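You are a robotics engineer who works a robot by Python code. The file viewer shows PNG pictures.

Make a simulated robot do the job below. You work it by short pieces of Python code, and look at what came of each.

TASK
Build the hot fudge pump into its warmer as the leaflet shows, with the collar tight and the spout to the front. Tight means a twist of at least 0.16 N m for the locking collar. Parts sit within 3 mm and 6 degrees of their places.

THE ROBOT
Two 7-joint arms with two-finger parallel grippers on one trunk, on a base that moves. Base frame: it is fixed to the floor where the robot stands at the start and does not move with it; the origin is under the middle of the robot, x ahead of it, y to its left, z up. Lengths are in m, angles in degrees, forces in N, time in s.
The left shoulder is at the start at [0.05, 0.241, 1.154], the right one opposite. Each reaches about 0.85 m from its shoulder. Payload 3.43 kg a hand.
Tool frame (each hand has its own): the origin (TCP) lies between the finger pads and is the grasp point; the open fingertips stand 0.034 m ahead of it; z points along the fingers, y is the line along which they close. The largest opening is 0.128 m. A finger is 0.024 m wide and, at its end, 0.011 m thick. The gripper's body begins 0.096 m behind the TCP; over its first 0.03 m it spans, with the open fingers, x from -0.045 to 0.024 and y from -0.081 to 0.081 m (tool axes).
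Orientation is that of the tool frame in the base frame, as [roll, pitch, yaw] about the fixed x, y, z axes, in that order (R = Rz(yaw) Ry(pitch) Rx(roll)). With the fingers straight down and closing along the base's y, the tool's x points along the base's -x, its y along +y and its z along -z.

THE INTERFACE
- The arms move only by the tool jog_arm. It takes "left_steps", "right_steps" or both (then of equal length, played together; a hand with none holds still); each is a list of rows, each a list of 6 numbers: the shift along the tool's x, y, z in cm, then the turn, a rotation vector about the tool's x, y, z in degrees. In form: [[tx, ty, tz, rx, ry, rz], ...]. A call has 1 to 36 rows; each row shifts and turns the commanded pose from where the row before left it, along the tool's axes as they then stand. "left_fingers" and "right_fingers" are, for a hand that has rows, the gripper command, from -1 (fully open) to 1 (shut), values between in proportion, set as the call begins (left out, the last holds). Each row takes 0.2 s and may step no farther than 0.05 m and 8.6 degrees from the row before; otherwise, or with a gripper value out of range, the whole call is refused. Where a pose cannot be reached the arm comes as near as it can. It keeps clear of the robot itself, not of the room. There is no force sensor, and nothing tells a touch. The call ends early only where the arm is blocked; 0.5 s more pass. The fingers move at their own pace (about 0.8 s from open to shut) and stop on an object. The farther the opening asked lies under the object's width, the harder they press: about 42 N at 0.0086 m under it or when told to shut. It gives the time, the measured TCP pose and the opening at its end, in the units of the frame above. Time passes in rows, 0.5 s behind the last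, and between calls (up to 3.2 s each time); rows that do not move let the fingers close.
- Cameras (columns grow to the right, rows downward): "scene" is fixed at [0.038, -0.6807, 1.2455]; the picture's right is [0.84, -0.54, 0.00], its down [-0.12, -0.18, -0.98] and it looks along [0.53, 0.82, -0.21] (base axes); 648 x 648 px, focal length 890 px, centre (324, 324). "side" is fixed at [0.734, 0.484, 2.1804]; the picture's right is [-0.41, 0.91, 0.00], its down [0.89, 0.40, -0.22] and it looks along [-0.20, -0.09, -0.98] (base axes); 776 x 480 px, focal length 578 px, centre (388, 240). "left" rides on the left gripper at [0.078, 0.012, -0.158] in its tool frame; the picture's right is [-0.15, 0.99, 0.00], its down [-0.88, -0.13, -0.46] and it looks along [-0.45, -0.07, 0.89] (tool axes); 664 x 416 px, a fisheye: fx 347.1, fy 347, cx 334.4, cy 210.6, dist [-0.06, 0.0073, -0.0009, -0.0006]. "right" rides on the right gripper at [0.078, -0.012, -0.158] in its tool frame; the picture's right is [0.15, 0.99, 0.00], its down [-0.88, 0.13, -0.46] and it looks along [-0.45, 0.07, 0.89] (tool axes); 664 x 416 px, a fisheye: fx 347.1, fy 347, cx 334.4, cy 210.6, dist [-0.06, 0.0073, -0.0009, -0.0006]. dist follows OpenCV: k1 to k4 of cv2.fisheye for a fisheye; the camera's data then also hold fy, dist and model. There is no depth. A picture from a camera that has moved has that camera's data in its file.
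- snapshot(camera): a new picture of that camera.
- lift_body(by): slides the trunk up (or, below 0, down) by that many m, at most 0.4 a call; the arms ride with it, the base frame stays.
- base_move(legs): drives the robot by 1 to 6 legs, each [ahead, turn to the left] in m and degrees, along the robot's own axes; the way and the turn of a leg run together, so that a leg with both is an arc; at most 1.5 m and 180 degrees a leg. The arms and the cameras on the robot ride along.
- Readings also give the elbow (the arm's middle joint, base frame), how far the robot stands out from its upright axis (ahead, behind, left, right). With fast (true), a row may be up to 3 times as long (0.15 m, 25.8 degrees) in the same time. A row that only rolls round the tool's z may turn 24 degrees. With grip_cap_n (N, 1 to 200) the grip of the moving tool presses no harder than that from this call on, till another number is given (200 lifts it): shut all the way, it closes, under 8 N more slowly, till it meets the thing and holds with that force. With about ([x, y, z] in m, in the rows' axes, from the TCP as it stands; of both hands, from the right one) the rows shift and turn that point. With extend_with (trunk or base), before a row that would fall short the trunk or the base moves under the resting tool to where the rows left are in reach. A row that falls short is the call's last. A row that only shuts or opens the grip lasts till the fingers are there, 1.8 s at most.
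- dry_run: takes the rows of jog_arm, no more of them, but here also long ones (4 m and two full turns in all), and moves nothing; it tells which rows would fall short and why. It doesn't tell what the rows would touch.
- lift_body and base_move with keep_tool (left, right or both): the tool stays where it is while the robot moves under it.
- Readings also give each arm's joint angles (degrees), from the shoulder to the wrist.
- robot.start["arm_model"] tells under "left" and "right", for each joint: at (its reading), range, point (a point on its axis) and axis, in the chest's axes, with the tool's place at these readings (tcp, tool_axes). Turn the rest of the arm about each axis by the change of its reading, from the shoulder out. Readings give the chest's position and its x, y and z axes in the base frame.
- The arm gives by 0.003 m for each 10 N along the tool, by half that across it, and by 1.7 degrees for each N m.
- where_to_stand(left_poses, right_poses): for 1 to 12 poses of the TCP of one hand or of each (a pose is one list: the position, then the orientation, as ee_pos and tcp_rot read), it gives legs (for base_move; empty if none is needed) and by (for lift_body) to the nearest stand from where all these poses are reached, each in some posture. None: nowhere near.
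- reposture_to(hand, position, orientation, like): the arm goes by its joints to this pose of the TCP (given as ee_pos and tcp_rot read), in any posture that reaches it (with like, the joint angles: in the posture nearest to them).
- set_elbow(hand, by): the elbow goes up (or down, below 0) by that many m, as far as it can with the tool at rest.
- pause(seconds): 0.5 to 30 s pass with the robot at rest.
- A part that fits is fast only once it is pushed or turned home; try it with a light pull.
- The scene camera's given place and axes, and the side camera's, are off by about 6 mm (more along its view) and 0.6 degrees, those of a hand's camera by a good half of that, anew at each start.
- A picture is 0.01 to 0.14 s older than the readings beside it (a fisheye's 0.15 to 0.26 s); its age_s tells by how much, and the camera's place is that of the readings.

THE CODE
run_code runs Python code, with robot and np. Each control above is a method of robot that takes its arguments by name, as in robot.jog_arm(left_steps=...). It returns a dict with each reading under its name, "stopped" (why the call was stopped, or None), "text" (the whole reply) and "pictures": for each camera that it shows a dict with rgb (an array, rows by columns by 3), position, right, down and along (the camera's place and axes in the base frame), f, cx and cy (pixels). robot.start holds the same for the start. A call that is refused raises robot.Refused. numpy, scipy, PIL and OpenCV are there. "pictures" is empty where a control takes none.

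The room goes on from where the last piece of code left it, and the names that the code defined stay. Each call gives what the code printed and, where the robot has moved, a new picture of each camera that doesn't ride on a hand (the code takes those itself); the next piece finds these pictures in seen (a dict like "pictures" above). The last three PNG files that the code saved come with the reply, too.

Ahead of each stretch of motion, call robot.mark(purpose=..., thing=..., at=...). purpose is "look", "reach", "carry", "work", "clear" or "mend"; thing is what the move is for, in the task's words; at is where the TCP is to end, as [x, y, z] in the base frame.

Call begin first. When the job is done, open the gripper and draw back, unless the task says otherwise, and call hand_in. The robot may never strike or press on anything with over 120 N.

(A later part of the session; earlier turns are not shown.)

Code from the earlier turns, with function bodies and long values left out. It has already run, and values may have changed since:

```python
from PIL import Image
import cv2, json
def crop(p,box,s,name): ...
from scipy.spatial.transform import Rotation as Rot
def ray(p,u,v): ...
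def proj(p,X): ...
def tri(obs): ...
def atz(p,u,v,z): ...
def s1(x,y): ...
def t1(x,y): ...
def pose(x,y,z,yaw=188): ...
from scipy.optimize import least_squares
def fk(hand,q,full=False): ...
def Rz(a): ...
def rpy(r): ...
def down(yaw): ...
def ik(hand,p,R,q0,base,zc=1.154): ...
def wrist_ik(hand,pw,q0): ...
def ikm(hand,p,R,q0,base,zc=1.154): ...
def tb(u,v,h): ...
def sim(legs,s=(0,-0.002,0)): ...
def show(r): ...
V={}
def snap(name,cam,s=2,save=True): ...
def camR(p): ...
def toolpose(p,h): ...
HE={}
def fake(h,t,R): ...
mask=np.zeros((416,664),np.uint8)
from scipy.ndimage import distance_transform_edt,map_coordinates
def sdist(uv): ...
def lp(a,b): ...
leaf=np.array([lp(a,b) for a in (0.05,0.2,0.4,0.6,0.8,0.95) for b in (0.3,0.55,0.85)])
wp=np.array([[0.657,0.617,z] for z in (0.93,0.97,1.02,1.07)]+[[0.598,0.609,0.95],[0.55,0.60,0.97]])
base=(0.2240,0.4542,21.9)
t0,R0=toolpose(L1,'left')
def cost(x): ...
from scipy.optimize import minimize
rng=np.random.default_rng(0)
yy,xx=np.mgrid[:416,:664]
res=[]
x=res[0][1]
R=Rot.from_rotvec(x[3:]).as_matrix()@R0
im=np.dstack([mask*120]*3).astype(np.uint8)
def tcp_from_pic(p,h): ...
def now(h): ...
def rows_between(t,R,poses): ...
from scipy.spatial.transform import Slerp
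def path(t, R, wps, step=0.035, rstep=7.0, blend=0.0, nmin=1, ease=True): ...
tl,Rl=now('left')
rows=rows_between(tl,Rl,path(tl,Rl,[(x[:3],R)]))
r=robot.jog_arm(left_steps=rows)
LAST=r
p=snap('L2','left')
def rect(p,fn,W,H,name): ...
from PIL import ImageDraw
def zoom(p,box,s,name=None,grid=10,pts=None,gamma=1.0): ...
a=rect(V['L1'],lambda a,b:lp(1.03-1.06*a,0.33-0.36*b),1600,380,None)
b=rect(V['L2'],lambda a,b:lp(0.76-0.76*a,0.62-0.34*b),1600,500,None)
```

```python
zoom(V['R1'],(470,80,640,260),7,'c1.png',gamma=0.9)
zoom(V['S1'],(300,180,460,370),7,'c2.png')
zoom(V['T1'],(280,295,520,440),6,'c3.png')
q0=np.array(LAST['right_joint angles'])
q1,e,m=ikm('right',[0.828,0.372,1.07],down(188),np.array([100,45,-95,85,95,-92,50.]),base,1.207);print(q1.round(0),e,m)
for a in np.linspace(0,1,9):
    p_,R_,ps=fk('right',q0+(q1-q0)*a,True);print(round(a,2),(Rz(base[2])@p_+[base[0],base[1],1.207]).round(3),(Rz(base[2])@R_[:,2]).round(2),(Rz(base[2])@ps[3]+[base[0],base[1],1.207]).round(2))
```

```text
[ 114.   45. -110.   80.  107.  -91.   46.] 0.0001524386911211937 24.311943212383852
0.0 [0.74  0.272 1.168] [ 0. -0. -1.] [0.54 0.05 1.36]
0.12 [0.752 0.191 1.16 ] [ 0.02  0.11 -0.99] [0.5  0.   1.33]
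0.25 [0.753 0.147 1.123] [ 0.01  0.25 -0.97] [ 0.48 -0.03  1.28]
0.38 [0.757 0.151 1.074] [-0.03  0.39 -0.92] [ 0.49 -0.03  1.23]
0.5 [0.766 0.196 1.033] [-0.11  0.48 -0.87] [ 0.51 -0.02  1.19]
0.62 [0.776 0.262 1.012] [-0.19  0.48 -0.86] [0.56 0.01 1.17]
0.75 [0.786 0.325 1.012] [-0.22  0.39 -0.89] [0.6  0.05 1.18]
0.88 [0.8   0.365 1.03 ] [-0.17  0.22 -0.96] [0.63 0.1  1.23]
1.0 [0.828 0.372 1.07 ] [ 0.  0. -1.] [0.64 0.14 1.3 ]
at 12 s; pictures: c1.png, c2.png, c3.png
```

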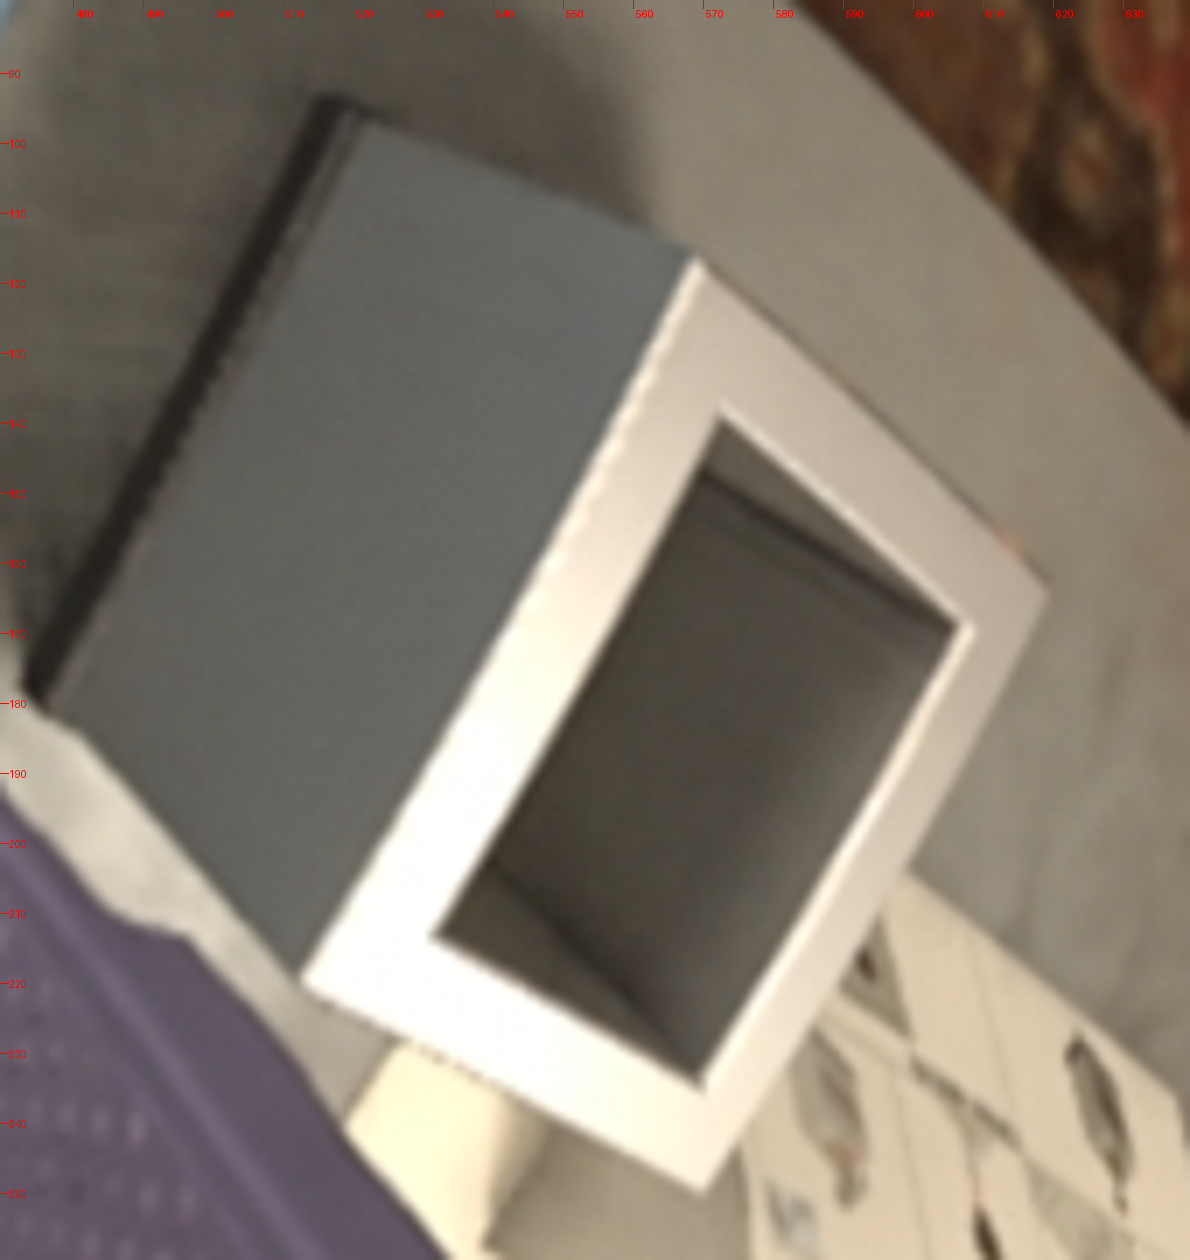

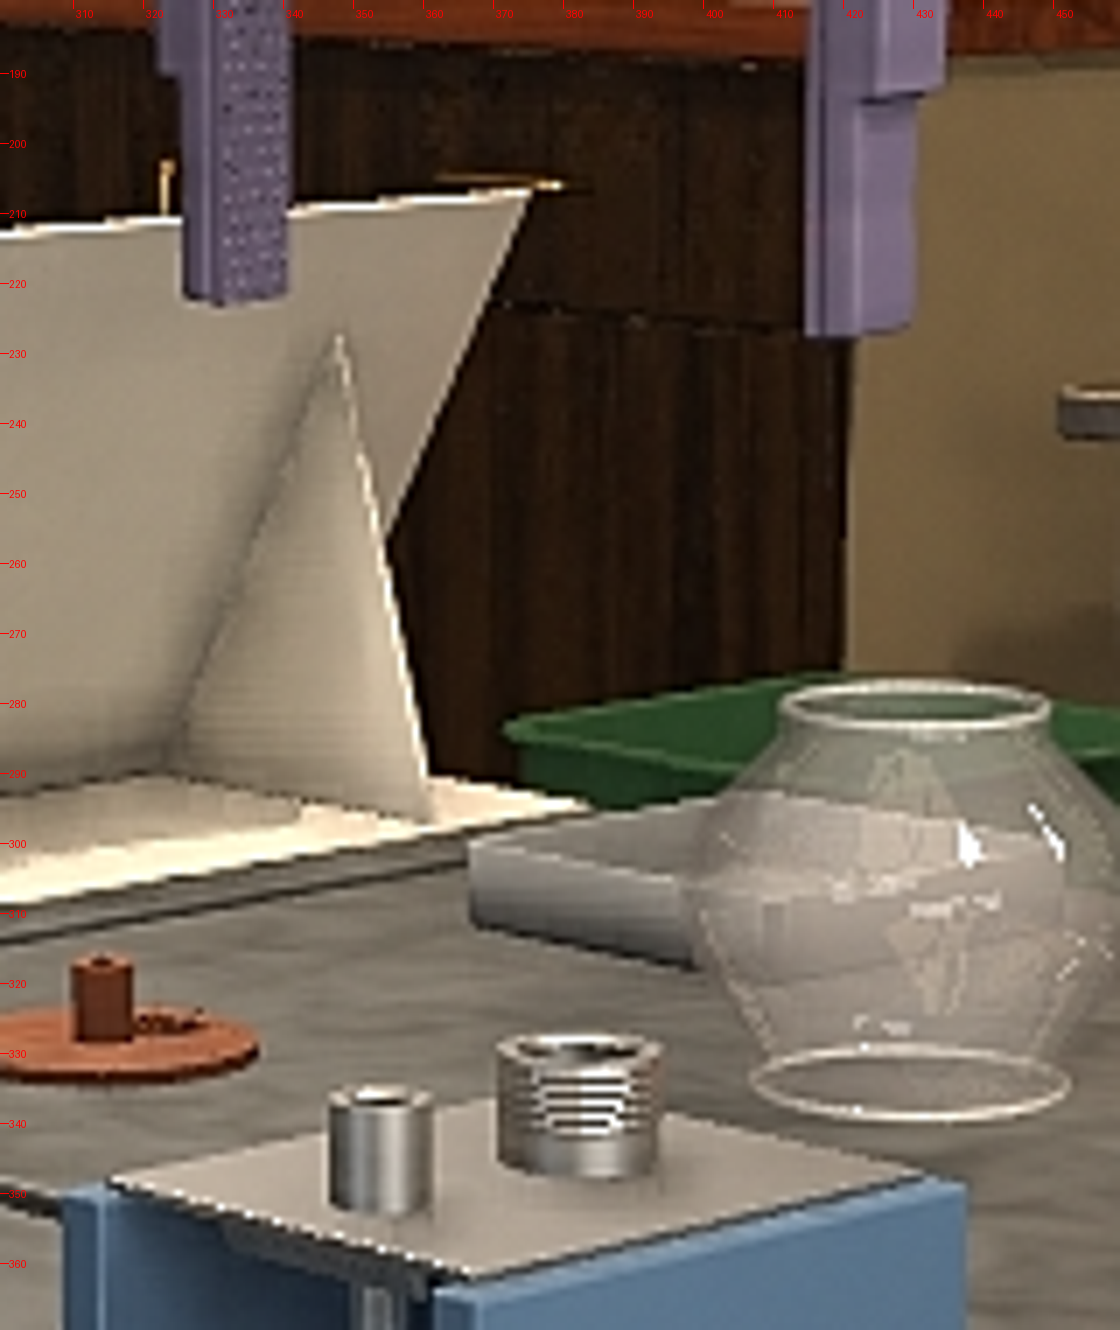

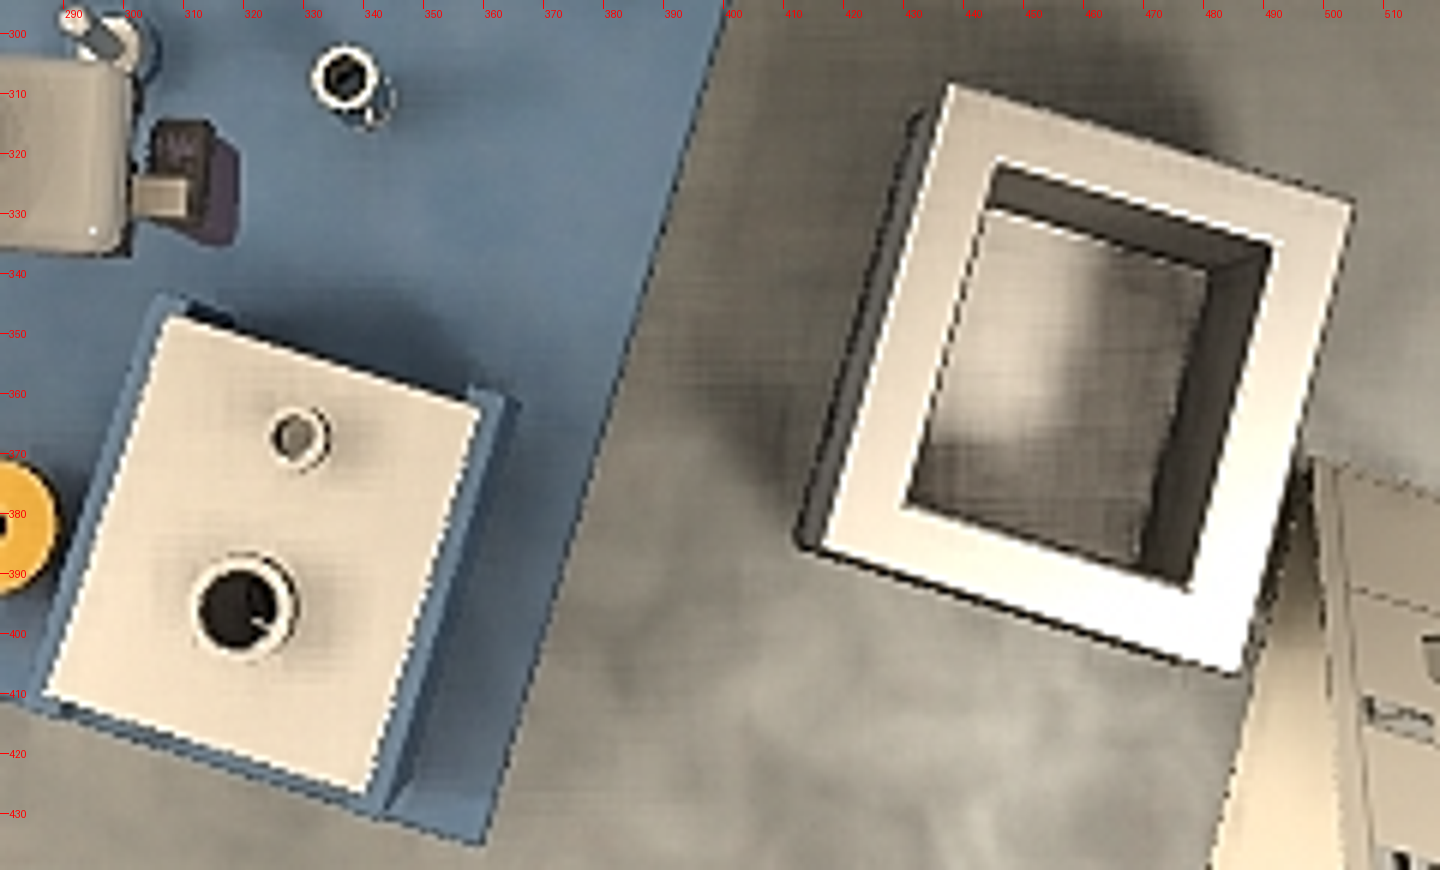

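```python
OBS=[]  # (view,name,u,v,sigma)
def ob(view,box,s,d,sig=0.5):
    for k,(X,Y) in d.items(): OBS.append((view,k,box[0]+X/s-.5,box[1]+Y/s-.5,sig))
ob('R1',(170,20),5,dict(lidFR=(934,583),lidFL=(1352,771),lidBL=(1112,1196),lidBR=(714,1057),neck=(1003,1028),outlet=(1113,813),collar=(606,687),rod=(793,101),spring=(1171,223),ball=(1489,79),matBR=(19,630)))
ob('R1',(170,20),5,{'@right--':(272,812),'@right+-':(277,626),'@right++':(1374,783),'@right-+':(1328,948)},0.7)
ob('R1',(470,80),7,dict(wFR=(694,256),wFL=(1050,592),wBL=(703,1194),wBR=(299,979),iFR=(721,410),iFL=(965,624),iBL=(704,1090),iBR=(431,938)),0.6)
ob('L2',(20,10),7,dict(wFR=(78,355),wFL=(452,103),wBL=(1066,750),wBR=(597,810),iFR=(196,395),iFL=(456,246),iBL=(898,690),iBR=(588,737),lidFR=(174,817),lidFL=(332,768),neck=(417,1020),outlet=(278,917)),0.6)
ob('T1',(280,295),6,dict(lidFR=(168,313),lidFL=(482,408),lidBL=(365,795),lidBR=(42,692),neck=(240,606),outlet=(296,437),spring=(345,77),wFR=(951,84),wFL=(1355,204),wBL=(1239,672),wBR=(821,546),iFR=(995,161),iFL=(1275,243),iBL=(1191,592),iBR=(902,504),matBL=(484,846)),0.4)
ob('T0',(180,215),4,dict(ball=(809,273),rod=(449,333),collar=(393,670),matBR=(41,668),matFR=(270,41),matFL=(910,229)))
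ob('S1',(300,180),7,dict(lidFL=(105,1182),lidFR=(470,1276),lidBR=(930,1176),neck=(580,1050),outlet=(380,1100)))
ob('S1',(300,180),7,{'@right++':(222,306),'@right-+':(288,298),'@right+-':(806,335)},0.6)
ob('S0',(190,300),4,dict(ball=(101,599),spring=(443,447),rod=(661,445),collar=(1004,551)))
ob('S0',(50,220),5,dict(wFR=(662,601),wFL=(420,533),wBR=(1097,527),wBL=(838,464)),0.6)
ob('S0',(0,0),1,dict(matFR=(376,574.5),matFL=(168,470),matBR=(583.5,481.5)),0.8)
ob('L1',(0,0),2,dict(matFL=(247,283),matFR=(23,289),wFR=(244,458),ball=(197,343)),0.8)
ob('L1',(0,0),2,{'@left+-':(443,355),'@left--':(468,412),'@left++':(890,294),'@left-+':(890,366)},1.5)
ob('R1',(0,0),2,dict(matFL=(990,58)),0.7)
for n in V:
    V[n]['cam']={'S':'scene','T':'side','L':'left','R':'right'}[n[0]]
# poses of the right tool for the fixed-camera pictures
V['S1']['tool']={'right':tcp_from_pic(V['R1'],'right')}
HE['right']=(np.array([0.078,-0.0117,-0.158]),HE['right'][1]);HE['left']=(np.array([0.078,0.012,-0.158]),HE['left'][1])
CORR={c:np.zeros(6) for c in ('scene','side','left','right')}
def corrected(p,c=None,extra=None):
    c=CORR[p['cam']] if c is None else c
    if extra is not None: c=c+extra
    q={k:v for k,v in p.items()}
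    C=camR(p);U,_,Wt=np.linalg.svd(C);C=U@Wt
    q['position']=np.array(p['position'])+C@c[:3];C2=C@Rot.from_rotvec(c[3:]).as_matrix()
    q['right'],q['down'],q['along']=C2.T;return q
def fingerpt(view,name):
    h=name[1:-2];p=V[view]
    t,R=tcp_from_pic(p,h) if p['cam']==h else p['tool'][h]
    o=p.get(h+'_opening') or 0.128
    return t+R@[0.012*(1 if name[-2]=='+' else -1),o/2*(1 if name[-1]=='+' else -1),0.034]
PT={}
def BA(verbose=True):
    names=sorted({o[1] for o in OBS if o[1][0]!='@'})
    names=[n for n in names if sum(o[1]==n for o in OBS)>=2]
    cams=list(CORR);hv=sorted({o[0] for o in OBS if V[o[0]]['cam'] in('left','right')})
    X0=[tri([(corrected(V[o[0]]),o[2],o[3]) for o in OBS if o[1]==n])[0] for n in names]
    x0=np.r_[np.concatenate([CORR[c] for c in cams]),np.zeros(6*len(hv)),np.concatenate(X0)]
    use=[o for o in OBS if o[1][0]=='@' or o[1] in names];views=sorted({o[0] for o in use})
    FP={(o[0],o[1]):fingerpt(o[0],o[1]) for o in use if o[1][0]=='@'}
    n0=24+6*len(hv)
    def f(x,det=False):
        r=[];D=[]
        for vw in views:
            c=x[6*cams.index(V[vw]['cam']):][:6];e=x[24+6*hv.index(vw):][:6] if vw in hv else None
            p=corrected(V[vw],c,e);p0=corrected(V[vw],c)
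            for own in (False,True):
                oo=[o for o in use if o[0]==vw and ((o[1][0]=='@' and vw in hv)==own)]
                if not oo: continue
                X=np.array([FP[(vw,o[1])] if o[1][0]=='@' else x[n0+3*names.index(o[1]):][:3] for o in oo])
                d=proj(p0 if own else p,X)-np.array([[o[2],o[3]] for o in oo])
                r.append((d/np.array([o[4] for o in oo])[:,None]).ravel());D+=list(zip(oo,d))
        for i,c in enumerate(cams):
            k=1 if c in('scene','side') else 0.55
            r.append(x[6*i:6*i+6]/(k*np.r_[0.004,0.004,0.008,[np.radians(0.4)]*3]))
        r.append((x[24:n0].reshape(-1,6)/np.r_[[0.0004]*3,[np.radians(0.05)]*3]).ravel())
        return D if det else np.concatenate(r)
    s=least_squares(f,x0,x_scale=0.001,loss='soft_l1',f_scale=2)
    cov=np.linalg.inv(s.jac.T@s.jac);sdv=np.sqrt(np.diag(cov))
    for i,c in enumerate(cams):
        CORR[c]=s.x[6*i:6*i+6]
        if verbose: print(c,(CORR[c][:3]*1000).round(1),np.degrees(CORR[c][3:]).round(2),'sd',(sdv[6*i:6*i+3]*1000).round(1),np.degrees(sdv[6*i+3:6*i+6]).round(2))
    for i,v_ in enumerate(hv): V[v_]['extra']=s.x[24+6*i:][:6]
    for i,n in enumerate(names):
        PT[n]=s.x[n0+3*i:][:3]
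        if verbose: print(n,PT[n],(sdv[n0+3*i:][:3]*1000).round(1))
    print('cost',s.cost,len(s.fun),[(o[0],o[1],d.round(1).tolist()) for o,d in f(s.x,True) if np.linalg.norm(d)>1.0])
BA()
def rectinfo(pre):
    FR,FL,BL,BR=[PT[pre+k] for k in('FR','FL','BL','BR')]
    u=(BR+BL-FR-FL)/2;v=(FL+BL-FR-BR)/2
    print(pre,'centre',(FR+FL+BL+BR)/4,'size',np.linalg.norm(u).round(4),np.linalg.norm(v).round(4),'yaw',np.degrees(np.arctan2(u[1],u[0])).round(2),np.degrees(np.arctan2(-v[0],v[1])).round(2))
for k in('lid','w','i'): rectinfo(k)
```

```text
scene [-3.2 -1.3 -7.9] [0.42 0.43 0.38] sd [2.8 3.1 3.3] [0.14 0.13 0.15]
side [ 0.5 -0.7 -1.7] [-0.05  0.06  0.07] sd [3.1 3.3 2.5] [0.15 0.14 0.12]
left [ 0.4  1.  10.9] [-0.07 -0.1  -0.08] sd [0.7 0.8 1.2] [0.16 0.12 0.12]
right [-0.1  1.1  9.8] [-0.17  0.17  0.13] sd [0.6 0.7 0.7] [0.17 0.15 0.11]
ball [0.5528 0.3889 0.8213] [1.1 1.1 1.2]
collar [0.8592 0.2644 0.815 ] [1.2 1.1 1.4]
iBL [0.6973 0.6721 0.9495] [1.1 1.1 1. ]
iBR [0.7116 0.5709 0.9486] [1.  1.1 1. ]
iFL [0.576  0.6548 0.9481] [1.  1.2 1. ]
iFR [0.5901 0.5541 0.9486] [1.  1.1 1. ]
lidBL [0.8762 0.4423 0.9346] [1.1 1.2 1.9]
lidBR [0.8918 0.3266 0.9345] [1.  1.  1.2]
lidFL [0.7421 0.4234 0.9344] [0.9 1.  1. ]
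lidFR [0.757  0.3097 0.9357] [0.8 0.9 1.1]
matBR [0.9465 0.0729 0.7906] [1.4 1.4 1.8]
matFL [0.4991 0.4316 0.7879] [1.3 1.3 1.6]
matFR [0.5564 0.0194 0.7903] [1.6 1.7 1.7]
neck [0.8358 0.3774 0.9601] [0.9 0.9 1. ]
outlet [0.777  0.3697 0.9579] [0.8 0.9 1. ]
rod [0.6766 0.2256 0.8982] [0.9 0.9 1.1]
spring [0.6531 0.3228 0.8763] [0.9 0.9 1.1]
wBL [0.7158 0.698  0.9489] [1.  1.1 1. ]
wBR [0.7359 0.5506 0.9492] [0.9 1.1 1. ]
wFL [0.5515 0.6756 0.9474] [1.  1.2 1. ]
wFR [0.5712 0.5286 0.9485] [0.9 1.  0.9]
cost 59.03959222227603 210 [('L1', 'matFL', [-0.6, 1.8]), ('L1', 'matFR', [-0.3, 1.2]), ('L1', '@left+-', [2.8, -1.8]), ('L1', '@left--', [0.6, 5.6]), ('L1', '@left++', [-1.3, -1.6]), ('L2', 'wBR', [-0.6, -1.0]), ('L2', 'lidFR', [0.3, -1.0]), ('R1', 'wBR', [0.3, 1.1]), ('R1', 'matFL', [0.7, -1.1]), ('R1', '@right+-', [0.9, -0.5]), ('R1', '@right++', [-0.4, -1.9]), ('R1', '@right-+', [-1.4, 0.9]), ('S0', 'wFR', [-0.1, 1.0]), ('S0', 'matFR', [-1.5, 0.3]), ('S1', '@right-+', [1.0, -0.8])]
lid centre [0.8168 0.3755 0.9348] size 0.1356 0.1157 yaw 7.56 7.59
w centre [0.6436 0.6132 0.9485] size 0.166 0.1485 yaw 7.69 7.72
i centre [0.6438 0.613  0.9487] size 0.1227 0.102 yaw 8.0 8.0
at 12 s; pictures: none, as the robot has not moved
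```

```python
base=(0.2257,0.454,21.9)
def W(p_): return Rz(base[2])@p_+[base[0],base[1],1.207]
for tgt in ([0.825,0.372,1.12],[0.82,0.37,1.15],[0.80,0.33,1.12]):
  for seed in ([100,45,-95,85,95,-92,50.],[75,45,-75,85,95,-100,50.],[125,55,-120,85,110,-90,50.]):
    q1,e=ik('right',tgt,down(188),np.array(seed),base,1.207)
    lo=[]
    for a in np.linspace(0,1,21):
        p_,R_=fk('right',q0+(q1-q0)*a)
        lo.append(min([W(p_+R_@[0,s*0.075,0.034]) for s in(-1,1)],key=lambda a:a[2]))
    print(tgt,q1.round(0),round(e,1),min(lo,key=lambda a:a[2]))
tr,Rr=now('right');print(tr)
ps=path(tr,Rr,[([0.835,0.377,1.05],down(188)),([0.835,0.377,0.97],down(188)),([0.835,0.377,1.13],down(188)),([0.662,0.616,1.14],down(188)),([0.662,0.616,0.98],down(188))])
print(len(ps),robot.dry_run(right_steps=rows_between(tr,Rr,ps))['text'])
```

```text
[0.825, 0.372, 1.12] [ 109.   45.  -92.   77.  101. -104.   48.] 0.0 [0.77   0.1921 0.9793]
[0.825, 0.372, 1.12] [  96.   43.  -72.   77.   90. -113.   48.] 0.0 [0.7723 0.158  0.9859]
[0.825, 0.372, 1.12] [ 123.   42. -116.   77.  114.  -93.   44.] 0.0 [0.7574 0.2219 0.9675]
[0.82, 0.37, 1.15] [ 111.   44.  -91.   76.  102. -107.   47.] 0.0 [0.7628 0.1686 0.9937]
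[0.82, 0.37, 1.15] [ 101.   43.  -74.   76.   92. -115.   49.] 0.0 [0.7721 0.1639 0.9992]
[0.82, 0.37, 1.15] [ 126.   41. -115.   76.  115.  -97.   44.] 0.0 [0.7579 0.2219 0.9808]
[0.8, 0.33, 1.12] [ 110.   54.  -91.   87.  101. -105.   49.] 0.0 [0.7536 0.1653 0.9996]
[0.8, 0.33, 1.12] [  95.   52.  -69.   87.   92. -115.   50.] 0.0 [0.7608 0.1544 1.0079]
[0.8, 0.33, 1.12] [ 127.   51. -117.   87.  112.  -94.   45.] 0.0 [0.7513 0.2185 0.9858]
[0.7446 0.2735 1.168 ]
27 right hand would fall short: row 17, 18, 19, 20, 21, 22, 26, 27 (row 17: joint 1, 2 at its end (1 is at the shoulder); short by 0.018 m and 0.0 degrees; another posture of the arm reaches the last pose; with extend_with the robot looks for a place from which the rows are in reach)
at 12 s; pictures: scene, side
```

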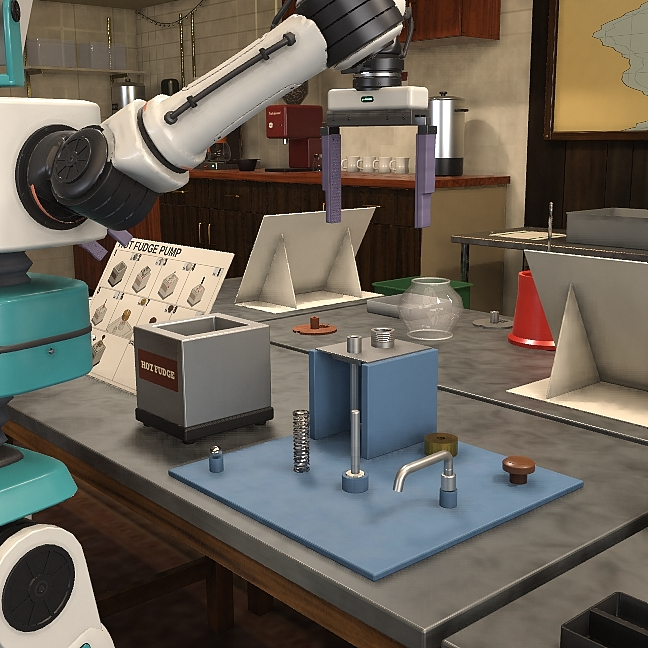

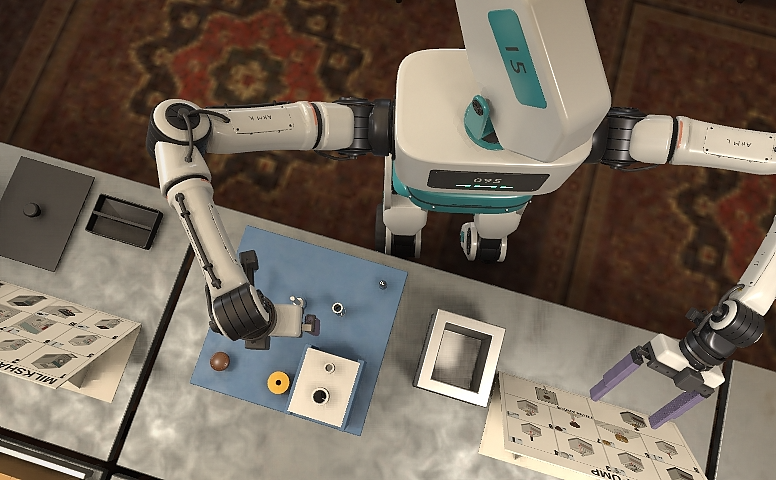

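```python
robot.mark(purpose='reach',thing='pump body',at=[0.835,0.377,0.968])
try:
    r=robot.reposture_to(hand='right',position=[0.828,0.374,1.12],orientation=[180,0,-172.3],like=[109,45,-92,77,101,-104,48]);show(r);LAST=r
    p=snap('R2','right');p['cam']='right';snap('S2','scene',save=False)['cam']='scene'
    print(tcp_from_pic(p,'right'))
except robot.Refused as e: print('refused',e)
```

```text
{'stopped': None, 'clock': 16.8, 'left_ee_pos': [0.5908, 0.926, 1.0713], 'left_tcp_rot': [-157.8, 41.1, -164.0], 'left_opening': 0.128, 'left_joint angles': [-30.5, 106.5, 27.4, 112.9, -68.9, 35.5, -169.8], 'left_elbow': [0.1315, 0.9951, 1.2811], 'right_ee_pos': [0.8278, 0.3741, 1.1192], 'right_tcp_rot': [179.7, 0.0, -172.3], 'right_opening': 0.1279, 'right_joint angles': [106.3, 44.4, -88.1, 76.6, 98.6, -105.3, 48.0], 'right_elbow': [0.6467, 0.1465, 1.2709], 'trunk travel left (down, up)': [-0.379, 0.022], 'robot x, y, heading': [0.2223, 0.4548, 21.9], 'stands out': [0.575, 0.28, 0.605, 0.506], 'chest position': [0.2267, 0.4548, 1.2058]}
(array([0.8296, 0.3739, 1.1202]), array([[-0.9911, -0.1331,  0.0018],
       [-0.133 ,  0.9911,  0.0051],
       [-0.0025,  0.0048, -1.    ]]))
at 17 s; pictures: scene, side, R2.png
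```

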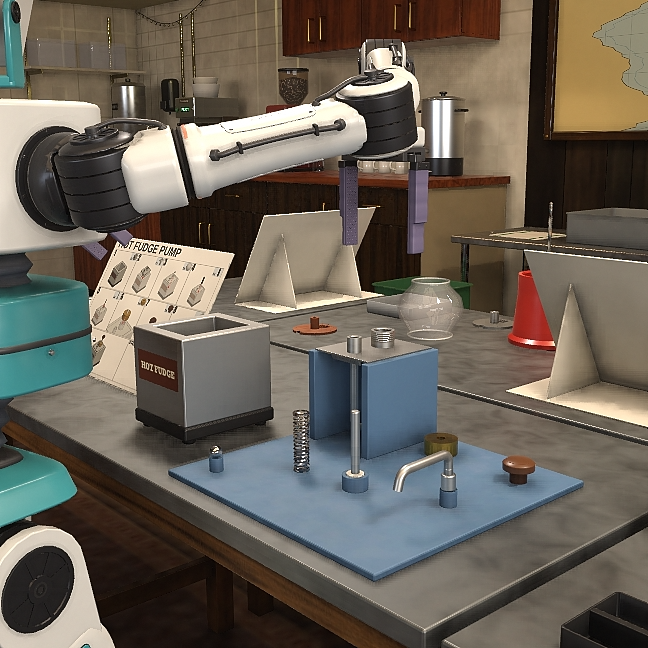

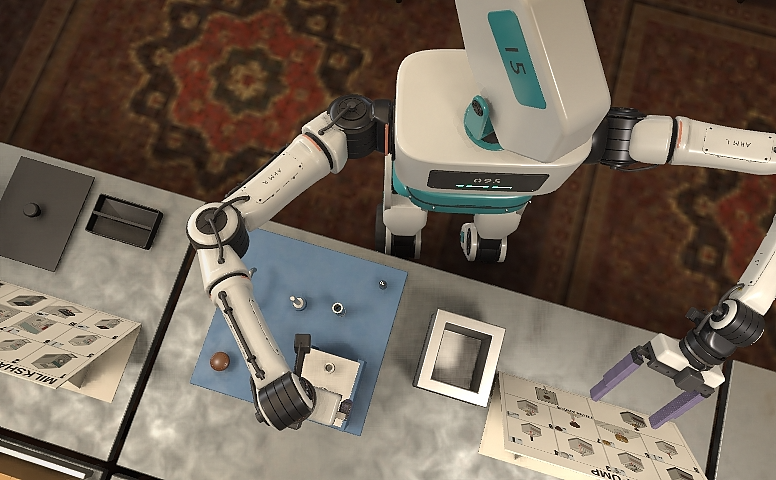

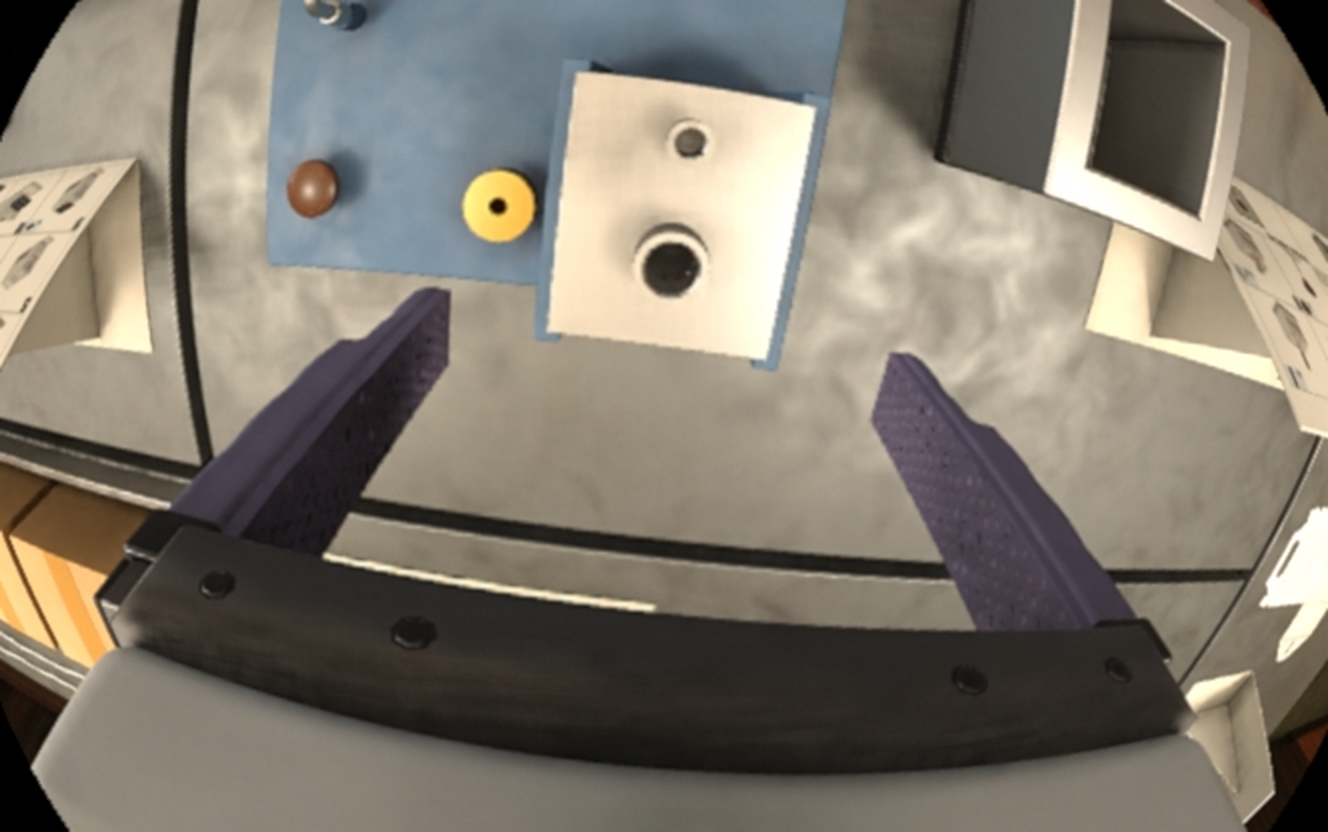

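```python
for i in range(3):
    p=robot.snapshot(camera='right')['pictures']['right'];print(p['position'],p['along'],np.abs(p['rgb'].astype(int)-V['R2']['rgb']).mean())
zoom(V['R2'],(200,20,470,230),6,'c1.png',gamma=1.0)
zoom(V['R2'],(500,0,640,140),7,'c2.png')
a=zoom(V['S2'],(330,215,440,265),10);b=zoom(V['S0'],(455,385,520,420),14)
im=Image.new('RGB',(1100,1000));im.paste(a,(0,0));im.paste(b,(0,505));im.save('c3.png')
```

```text
[0.7536 0.3511 1.2779] [ 0.4402  0.1307 -0.8883] 12.001597737102255
[0.7536 0.3511 1.2779] [ 0.4402  0.1307 -0.8883] 4.10786656240346
[0.7536 0.3511 1.2779] [ 0.4402  0.1307 -0.8883] 11.319106956672845
at 17 s; pictures: c1.png, c2.png, c3.png
```

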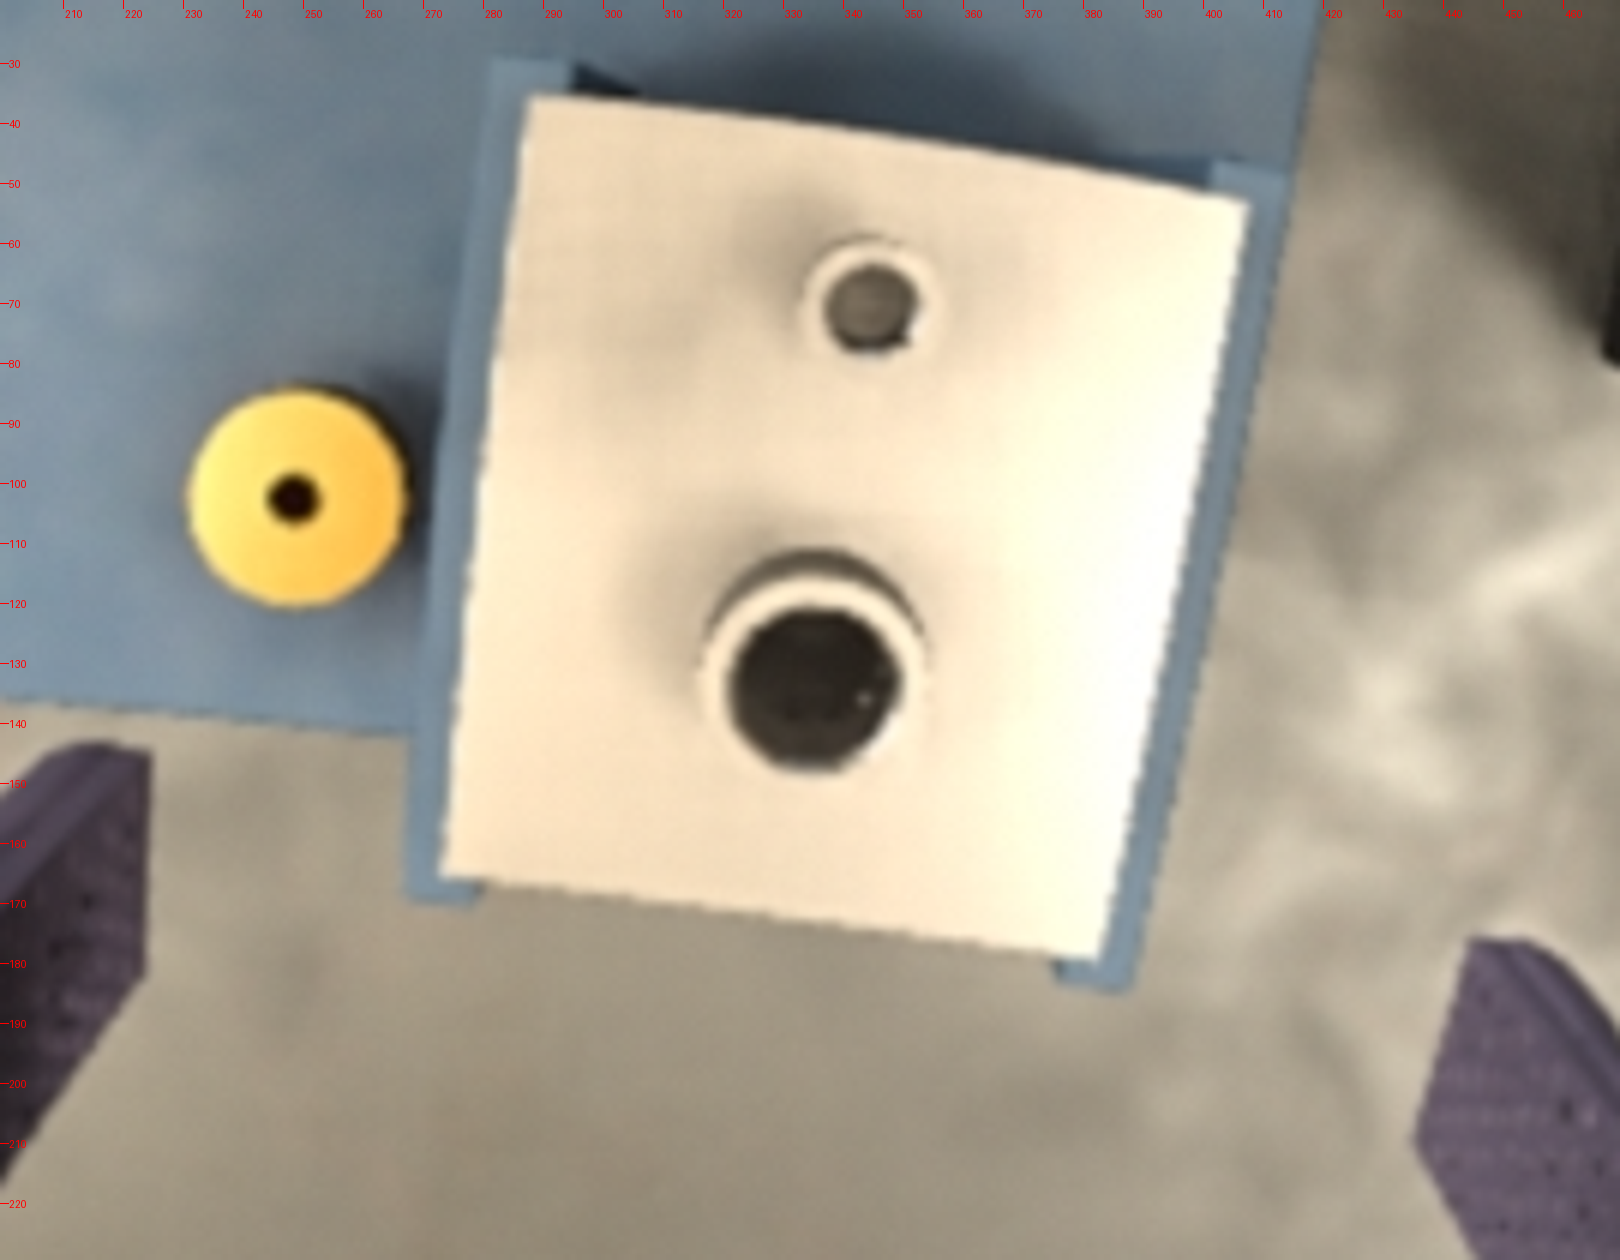

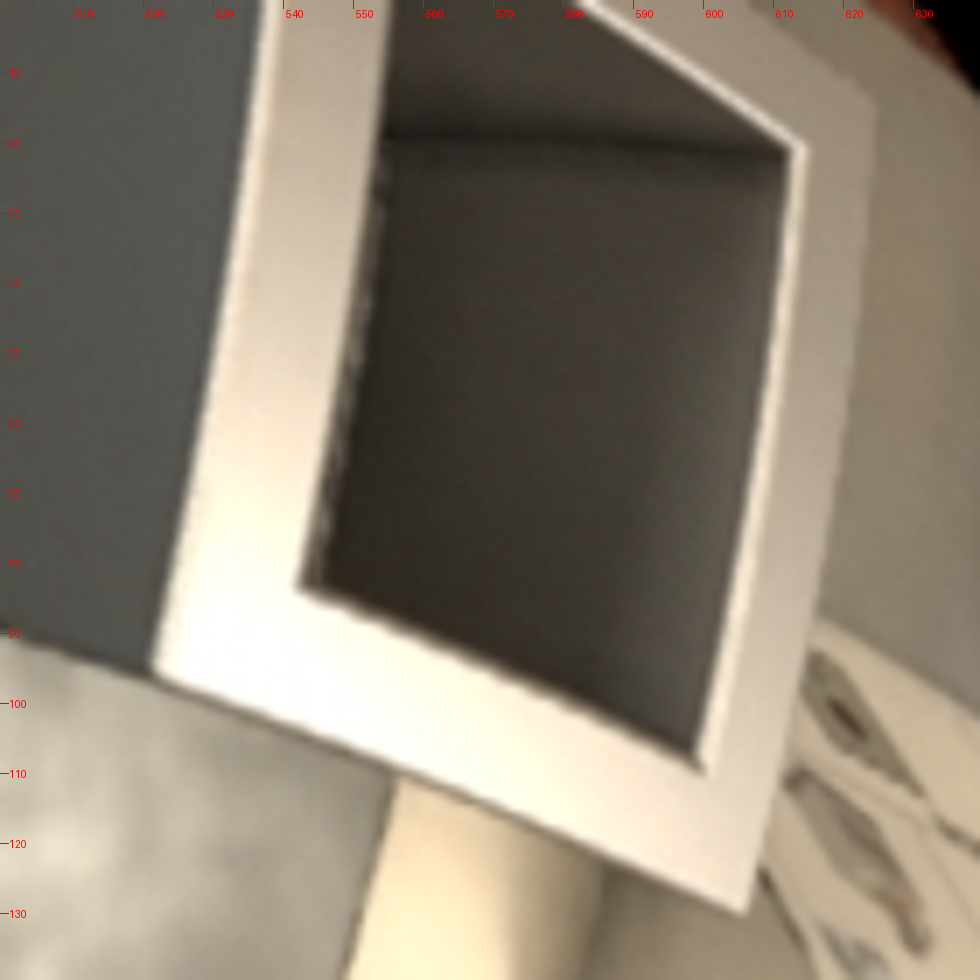

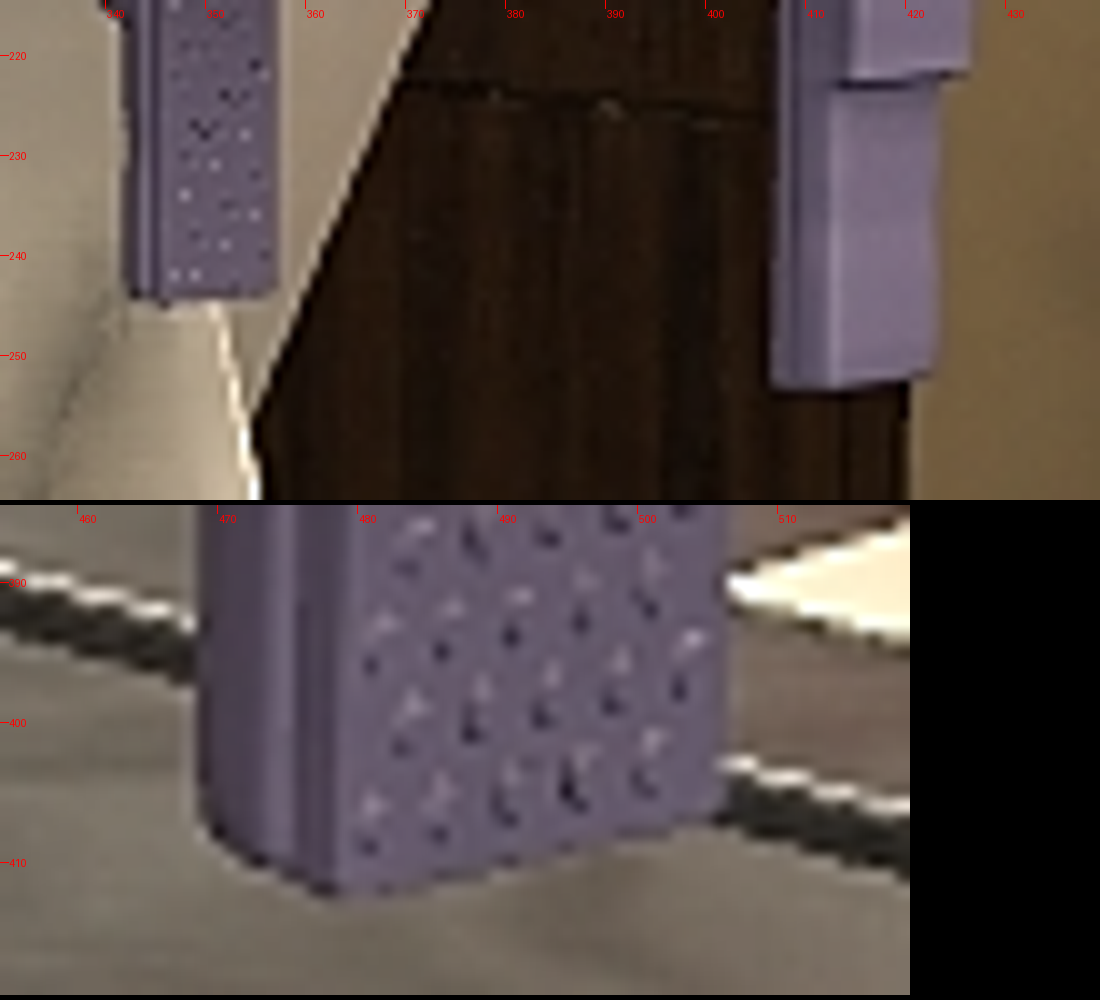

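```python
ob('R2',(200,20),6,dict(lidFR=(529,96),lidFL=(1250,203),lidBL=(1098,959),lidBR=(440,876),neck=(813,688),outlet=(871,309),collar=(293,498)),0.35)
ob('R2',(500,0),7,dict(wBR=(152,672),wBL=(745,914),wFL=(876,100),iFL=(797,146),iBL=(703,770),iBR=(304,588)),0.6)
ob('R2',(0,0),2,dict(matBR=(268,262)),0.7)
ob('R2',(200,20),6,{'@right+-':(154,750),'@right--':(147,975),'@right++':(1468,938),'@right-+':(1411,1140)},0.5)
V['S2']['tool']={'right':(np.array([0.8287,0.3740,1.1197]),rpy([179.7,0,-172.3]))}
V['S0']['tool']={'right':(np.array([0.4118,-0.3615,1.1128]),rpy([-180,0,179.9]))}
V['S1']['tool']={'right':(np.array([0.7436,0.2731,1.1675]),rpy([180,-0.1,-158]))}
ob('S2',(330,215),10,{'@right++':(162,305),'@right-+':(277,297),'@right+-':(772,386)},0.5)
ob('S0',(455,385),14,{'@right++':(338,900-505),'@right-+':(724,822-505)},1.2)
FM=np.zeros(4) # dx, dhalfwidth, dy, dz
def fingerpt(view,name,fm=None):
    fm=FM if fm is None else fm
    h=name[1:-2];p=V[view]
    t,R=tcp_from_pic(p,h) if p['cam']==h else p['tool'][h]
    o=p.get(h+'_opening') or 0.128
    return t+R@[fm[0]+(0.012+fm[1])*(1 if name[-2]=='+' else -1),(o/2+fm[2])*(1 if name[-1]=='+' else -1),0.034+fm[3]]
OBS[:]=[o for o in OBS if not(o[0]=='L1' and o[1]=='@left--')]
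def BA(verbose=True,show_pts=None):
    global FM
    names=sorted({o[1] for o in OBS if o[1][0]!='@'})
    names=[n for n in names if sum(o[1]==n for o in OBS)>=2]
    cams=list(CORR);hv=sorted({o[0] for o in OBS if V[o[0]]['cam'] in('left','right')})
    X0=[PT[n] if n in PT else tri([(corrected(V[o[0]]),o[2],o[3]) for o in OBS if o[1]==n])[0] for n in names]
    x0=np.r_[np.concatenate([CORR[c] for c in cams]),np.concatenate([V[v_].get('extra',np.zeros(6)) for v_ in hv]),np.concatenate(X0),FM]
    use=[o for o in OBS if o[1][0]=='@' or o[1] in names];views=sorted({o[0] for o in use})
    FP={}
    for o in use:
        if o[1][0]=='@':
            a=fingerpt(o[0],o[1],np.zeros(4));FP[(o[0],o[1])]=(a,np.array([fingerpt(o[0],o[1],e)-a for e in np.eye(4)]).T)
    n0=24+6*len(hv);ni={n:n0+3*i for i,n in enumerate(names)}
    G=[]
    for vw in views:
        for own in (False,True):
            oo=[o for o in use if o[0]==vw and ((o[1][0]=='@' and vw in hv)==own)]
            if oo: G.append((vw,own,oo,np.array([[o[2],o[3]] for o in oo]),np.array([o[4] for o in oo])[:,None]))
    def f(x,det=False):
        r=[];D=[];fm=x[-4:]
        for vw,own,oo,uv,sg in G:
            c=x[6*cams.index(V[vw]['cam']):][:6];e=x[24+6*hv.index(vw):][:6] if (vw in hv and not own) else None
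            p=corrected(V[vw],c,e)
            X=np.array([FP[(vw,o[1])][0]+FP[(vw,o[1])][1]@fm if o[1][0]=='@' else x[ni[o[1]]:ni[o[1]]+3] for o in oo])
            d=proj(p,X)-uv;r.append((d/sg).ravel())
            if det: D+=list(zip(oo,d))
        for i,c in enumerate(cams):
            k=1 if c in('scene','side') else 0.55
            r.append(x[6*i:6*i+6]/(k*np.r_[0.004,0.004,0.008,[np.radians(0.4)]*3]))
        r.append((x[24:n0].reshape(-1,6)/np.r_[[0.0006]*3,[np.radians(0.06)]*3]).ravel())
        r.append(fm/np.array([0.0005,0.001,0.003,0.003]))
        return D if det else np.concatenate(r)
    s=least_squares(f,x0,x_scale=0.001,loss='soft_l1',f_scale=2,max_nfev=15)
    cov=np.linalg.inv(s.jac.T@s.jac);sdv=np.sqrt(np.diag(cov));FM=s.x[-4:]
    for i,c in enumerate(cams):
        CORR[c]=s.x[6*i:6*i+6]
        if verbose: print(c,(CORR[c][:3]*1000).round(1),np.degrees(CORR[c][3:]).round(2),'sd',(sdv[6*i:6*i+3]*1000).round(1),np.degrees(sdv[6*i+3:6*i+6]).round(2))
    print('finger',(FM*1000).round(1),(sdv[-4:]*1000).round(1))
    for i,v_ in enumerate(hv): V[v_]['extra']=s.x[24+6*i:][:6]
    for i,n in enumerate(names):
        PT[n]=s.x[n0+3*i:][:3]
        if verbose and (show_pts is None or n in show_pts): print(n,PT[n],(sdv[n0+3*i:][:3]*1000).round(1))
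    print('cost',s.cost,len(s.fun),[(o[0],o[1],d.round(1).tolist()) for o,d in f(s.x,True) if np.linalg.norm(d)>1.0])
BA()
for k in('lid','w','i'): rectinfo(k)
```

```text
scene [ -5.7   0.4 -13.2] [0.52 0.49 0.26] sd [1.5 1.8 3.2] [0.06 0.06 0.14]
side [ 1.8 -1.  -7.6] [0.03 0.02 0.02] sd [3.2 3.2 3. ] [0.15 0.14 0.1 ]
left [0.4 1.2 8.1] [-0.04 -0.01 -0.09] sd [0.8 1.  1.5] [0.16 0.12 0.12]
right [0.3 1.6 6.1] [-0.14  0.07  0.05] sd [0.5 0.9 1.4] [0.15 0.13 0.08]
finger [ 0.3 -0.3  1.3 -1.2] [0.5 0.1 0.3 1.4]
ball [0.5511 0.3885 0.8215] [1.2 1.  1.6]
collar [0.8587 0.2637 0.8157] [1.1 0.9 1.8]
iBL [0.696  0.6731 0.9503] [1.  1.  1.4]
iBR [0.7102 0.572  0.9499] [0.9 1.  1.5]
iFL [0.5741 0.6557 0.9493] [1.  1.  1.3]
iFR [0.5883 0.5546 0.9495] [1.  1.  1.4]
lidBL [0.8755 0.4419 0.9356] [1.1 0.9 2.3]
lidBR [0.8917 0.3265 0.9355] [0.9 0.7 1.7]
lidFL [0.7411 0.4239 0.9351] [0.8 0.7 1.5]
lidFR [0.7567 0.3089 0.9364] [0.8 0.7 1.6]
matBR [0.9462 0.0712 0.7917] [1.3 1.2 2.1]
matFL [0.4972 0.4312 0.7882] [1.4 1.2 1.8]
matFR [0.5547 0.0175 0.7903] [1.6 1.5 1.8]
neck [0.8356 0.3777 0.9609] [0.8 0.7 1.6]
outlet [0.7763 0.3696 0.9587] [0.8 0.6 1.5]
rod [0.6752 0.2246 0.8987] [1.  0.8 1.5]
spring [0.6517 0.3222 0.8767] [1.  0.8 1.5]
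wBL [0.7144 0.6988 0.9497] [1.  1.  1.4]
wBR [0.7347 0.5511 0.95  ] [0.9 0.9 1.5]
wFL [0.5494 0.6763 0.9484] [1.  1.  1.3]
wFR [0.5695 0.5289 0.9495] [1.  0.9 1.4]
cost 45.60945776546379 264 [('L1', 'matFL', [-0.5, 1.3]), ('L1', '@left+-', [1.2, -0.4]), ('L2', 'wBR', [-0.7, -1.0]), ('R1', 'lidFR', [-1.1, 0.2]), ('R1', 'matFL', [0.6, -1.1]), ('S0', 'matFR', [-1.2, 0.3])]
lid centre [0.8163 0.3753 0.9357] size 0.1359 0.1163 yaw 7.56 7.86
w centre [0.642  0.6138 0.9494] size 0.1666 0.1489 yaw 7.72 7.79
i centre [0.6421 0.6138 0.9497] size 0.1231 0.102 yaw 8.13 8.0
at 17 s; pictures: none, as the robot has not moved
```

```python
CMD=[np.array([0.828,0.374,1.12]),rpy([180,0,-172.3])]
YAW=187.7
LOG=[]
def grip(o): return float(np.clip(1-o/0.064,-1,1))
def eul(R): return Rot.from_matrix(R).as_euler('xyz',degrees=True)
def play(poses,opening=None,dry=False,**kw):
    global LAST
    rows=rows_between(CMD[0],CMD[1],poses)
    if dry:
        print(len(rows),robot.dry_run(right_steps=rows)['text']);return
    if opening is not None: kw['right_fingers']=grip(opening)
    r=robot.jog_arm(right_steps=rows,**kw);LAST=r
    CMD[0],CMD[1]=poses[-1][0].copy(),poses[-1][1].copy()
    t,R=toolpose(r,'right');LOG.append((CMD[0].copy(),CMD[1].copy(),t,R,r))
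    print('rows',len(rows),'t',r['clock'],'stopped',r['stopped'],'pos',t,'err mm',((t-CMD[0])*1000).round(1),'rot err',np.degrees(Rot.from_matrix(R@CMD[1].T).as_rotvec()).round(2),'open',r['right_opening'],'q',r['right_joint angles'],'chest',r['chest position'])
    return r
def go(wps,opening=None,dry=False,step=0.035,rstep=7.0,blend=0.0,nmin=1,hold=0,**kw):
    wps=[(np.array(w[0],float),down(w[1]) if np.isscalar(w[1]) else w[1]) for w in wps]
    ps=path(CMD[0],CMD[1],wps,step,rstep,blend,nmin);ps+= [ps[-1]]*hold
    return play(ps,opening,dry,**kw)
def look(n,save=('R',)):
    for c,k in (('right','R'),('scene','S'),('left','L'),('side','T')):
        p=snap(f'{k}{n}',c,save=k in save);p['cam']=c
    t,R=tcp_from_pic(V[f'R{n}'],'right');t2,R2=toolpose(LAST,'right')
    for k in 'SLT': V[f'{k}{n}']['tool']={'right':((t+t2)/2,R2)}
    V[f'R{n}']['cmd']=(CMD[0].copy(),CMD[1].copy())
    print('pic tcp',t,'minus cmd',((t-CMD[0])*1000).round(1),np.degrees(Rot.from_matrix(R@CMD[1].T).as_rotvec()).round(2))
go([([0.8356,0.3777,1.015],YAW),([0.8356,0.3777,0.972],YAW),([0.8356,0.3777,1.14],YAW),([0.661,0.616,1.14],YAW),([0.661,0.616,0.985],YAW)],dry=True)
go([([0.8356,0.3777,1.015],YAW)],opening=0.06)
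look(3,save=())
zoom(V['R3'],(190,0,480,260),5,'c1.png')
zoom(V['S3'],(320,270,440,370),9,'c2.png')
zoom(V['L3'],(20,90,140,220),8,'c3.png')
```

```text
23 every row is in reach
rows 5 t 18.3 stopped None pos [0.8372 0.3783 1.0141] err mm [ 1.6  0.6 -0.9] rot err [-0.01  0.1  -0.1 ] open 0.06 q [95.5, 46.0, -91.0, 80.1, 93.4, -93.7, 48.6] chest [0.2266, 0.4536, 1.2077]
pic tcp [0.8366 0.378  1.0142] minus cmd [ 1.   0.3 -0.8] [ 0.05  0.29 -0.04]
at 18 s; pictures: scene, side, c1.png, c2.png, c3.png
```

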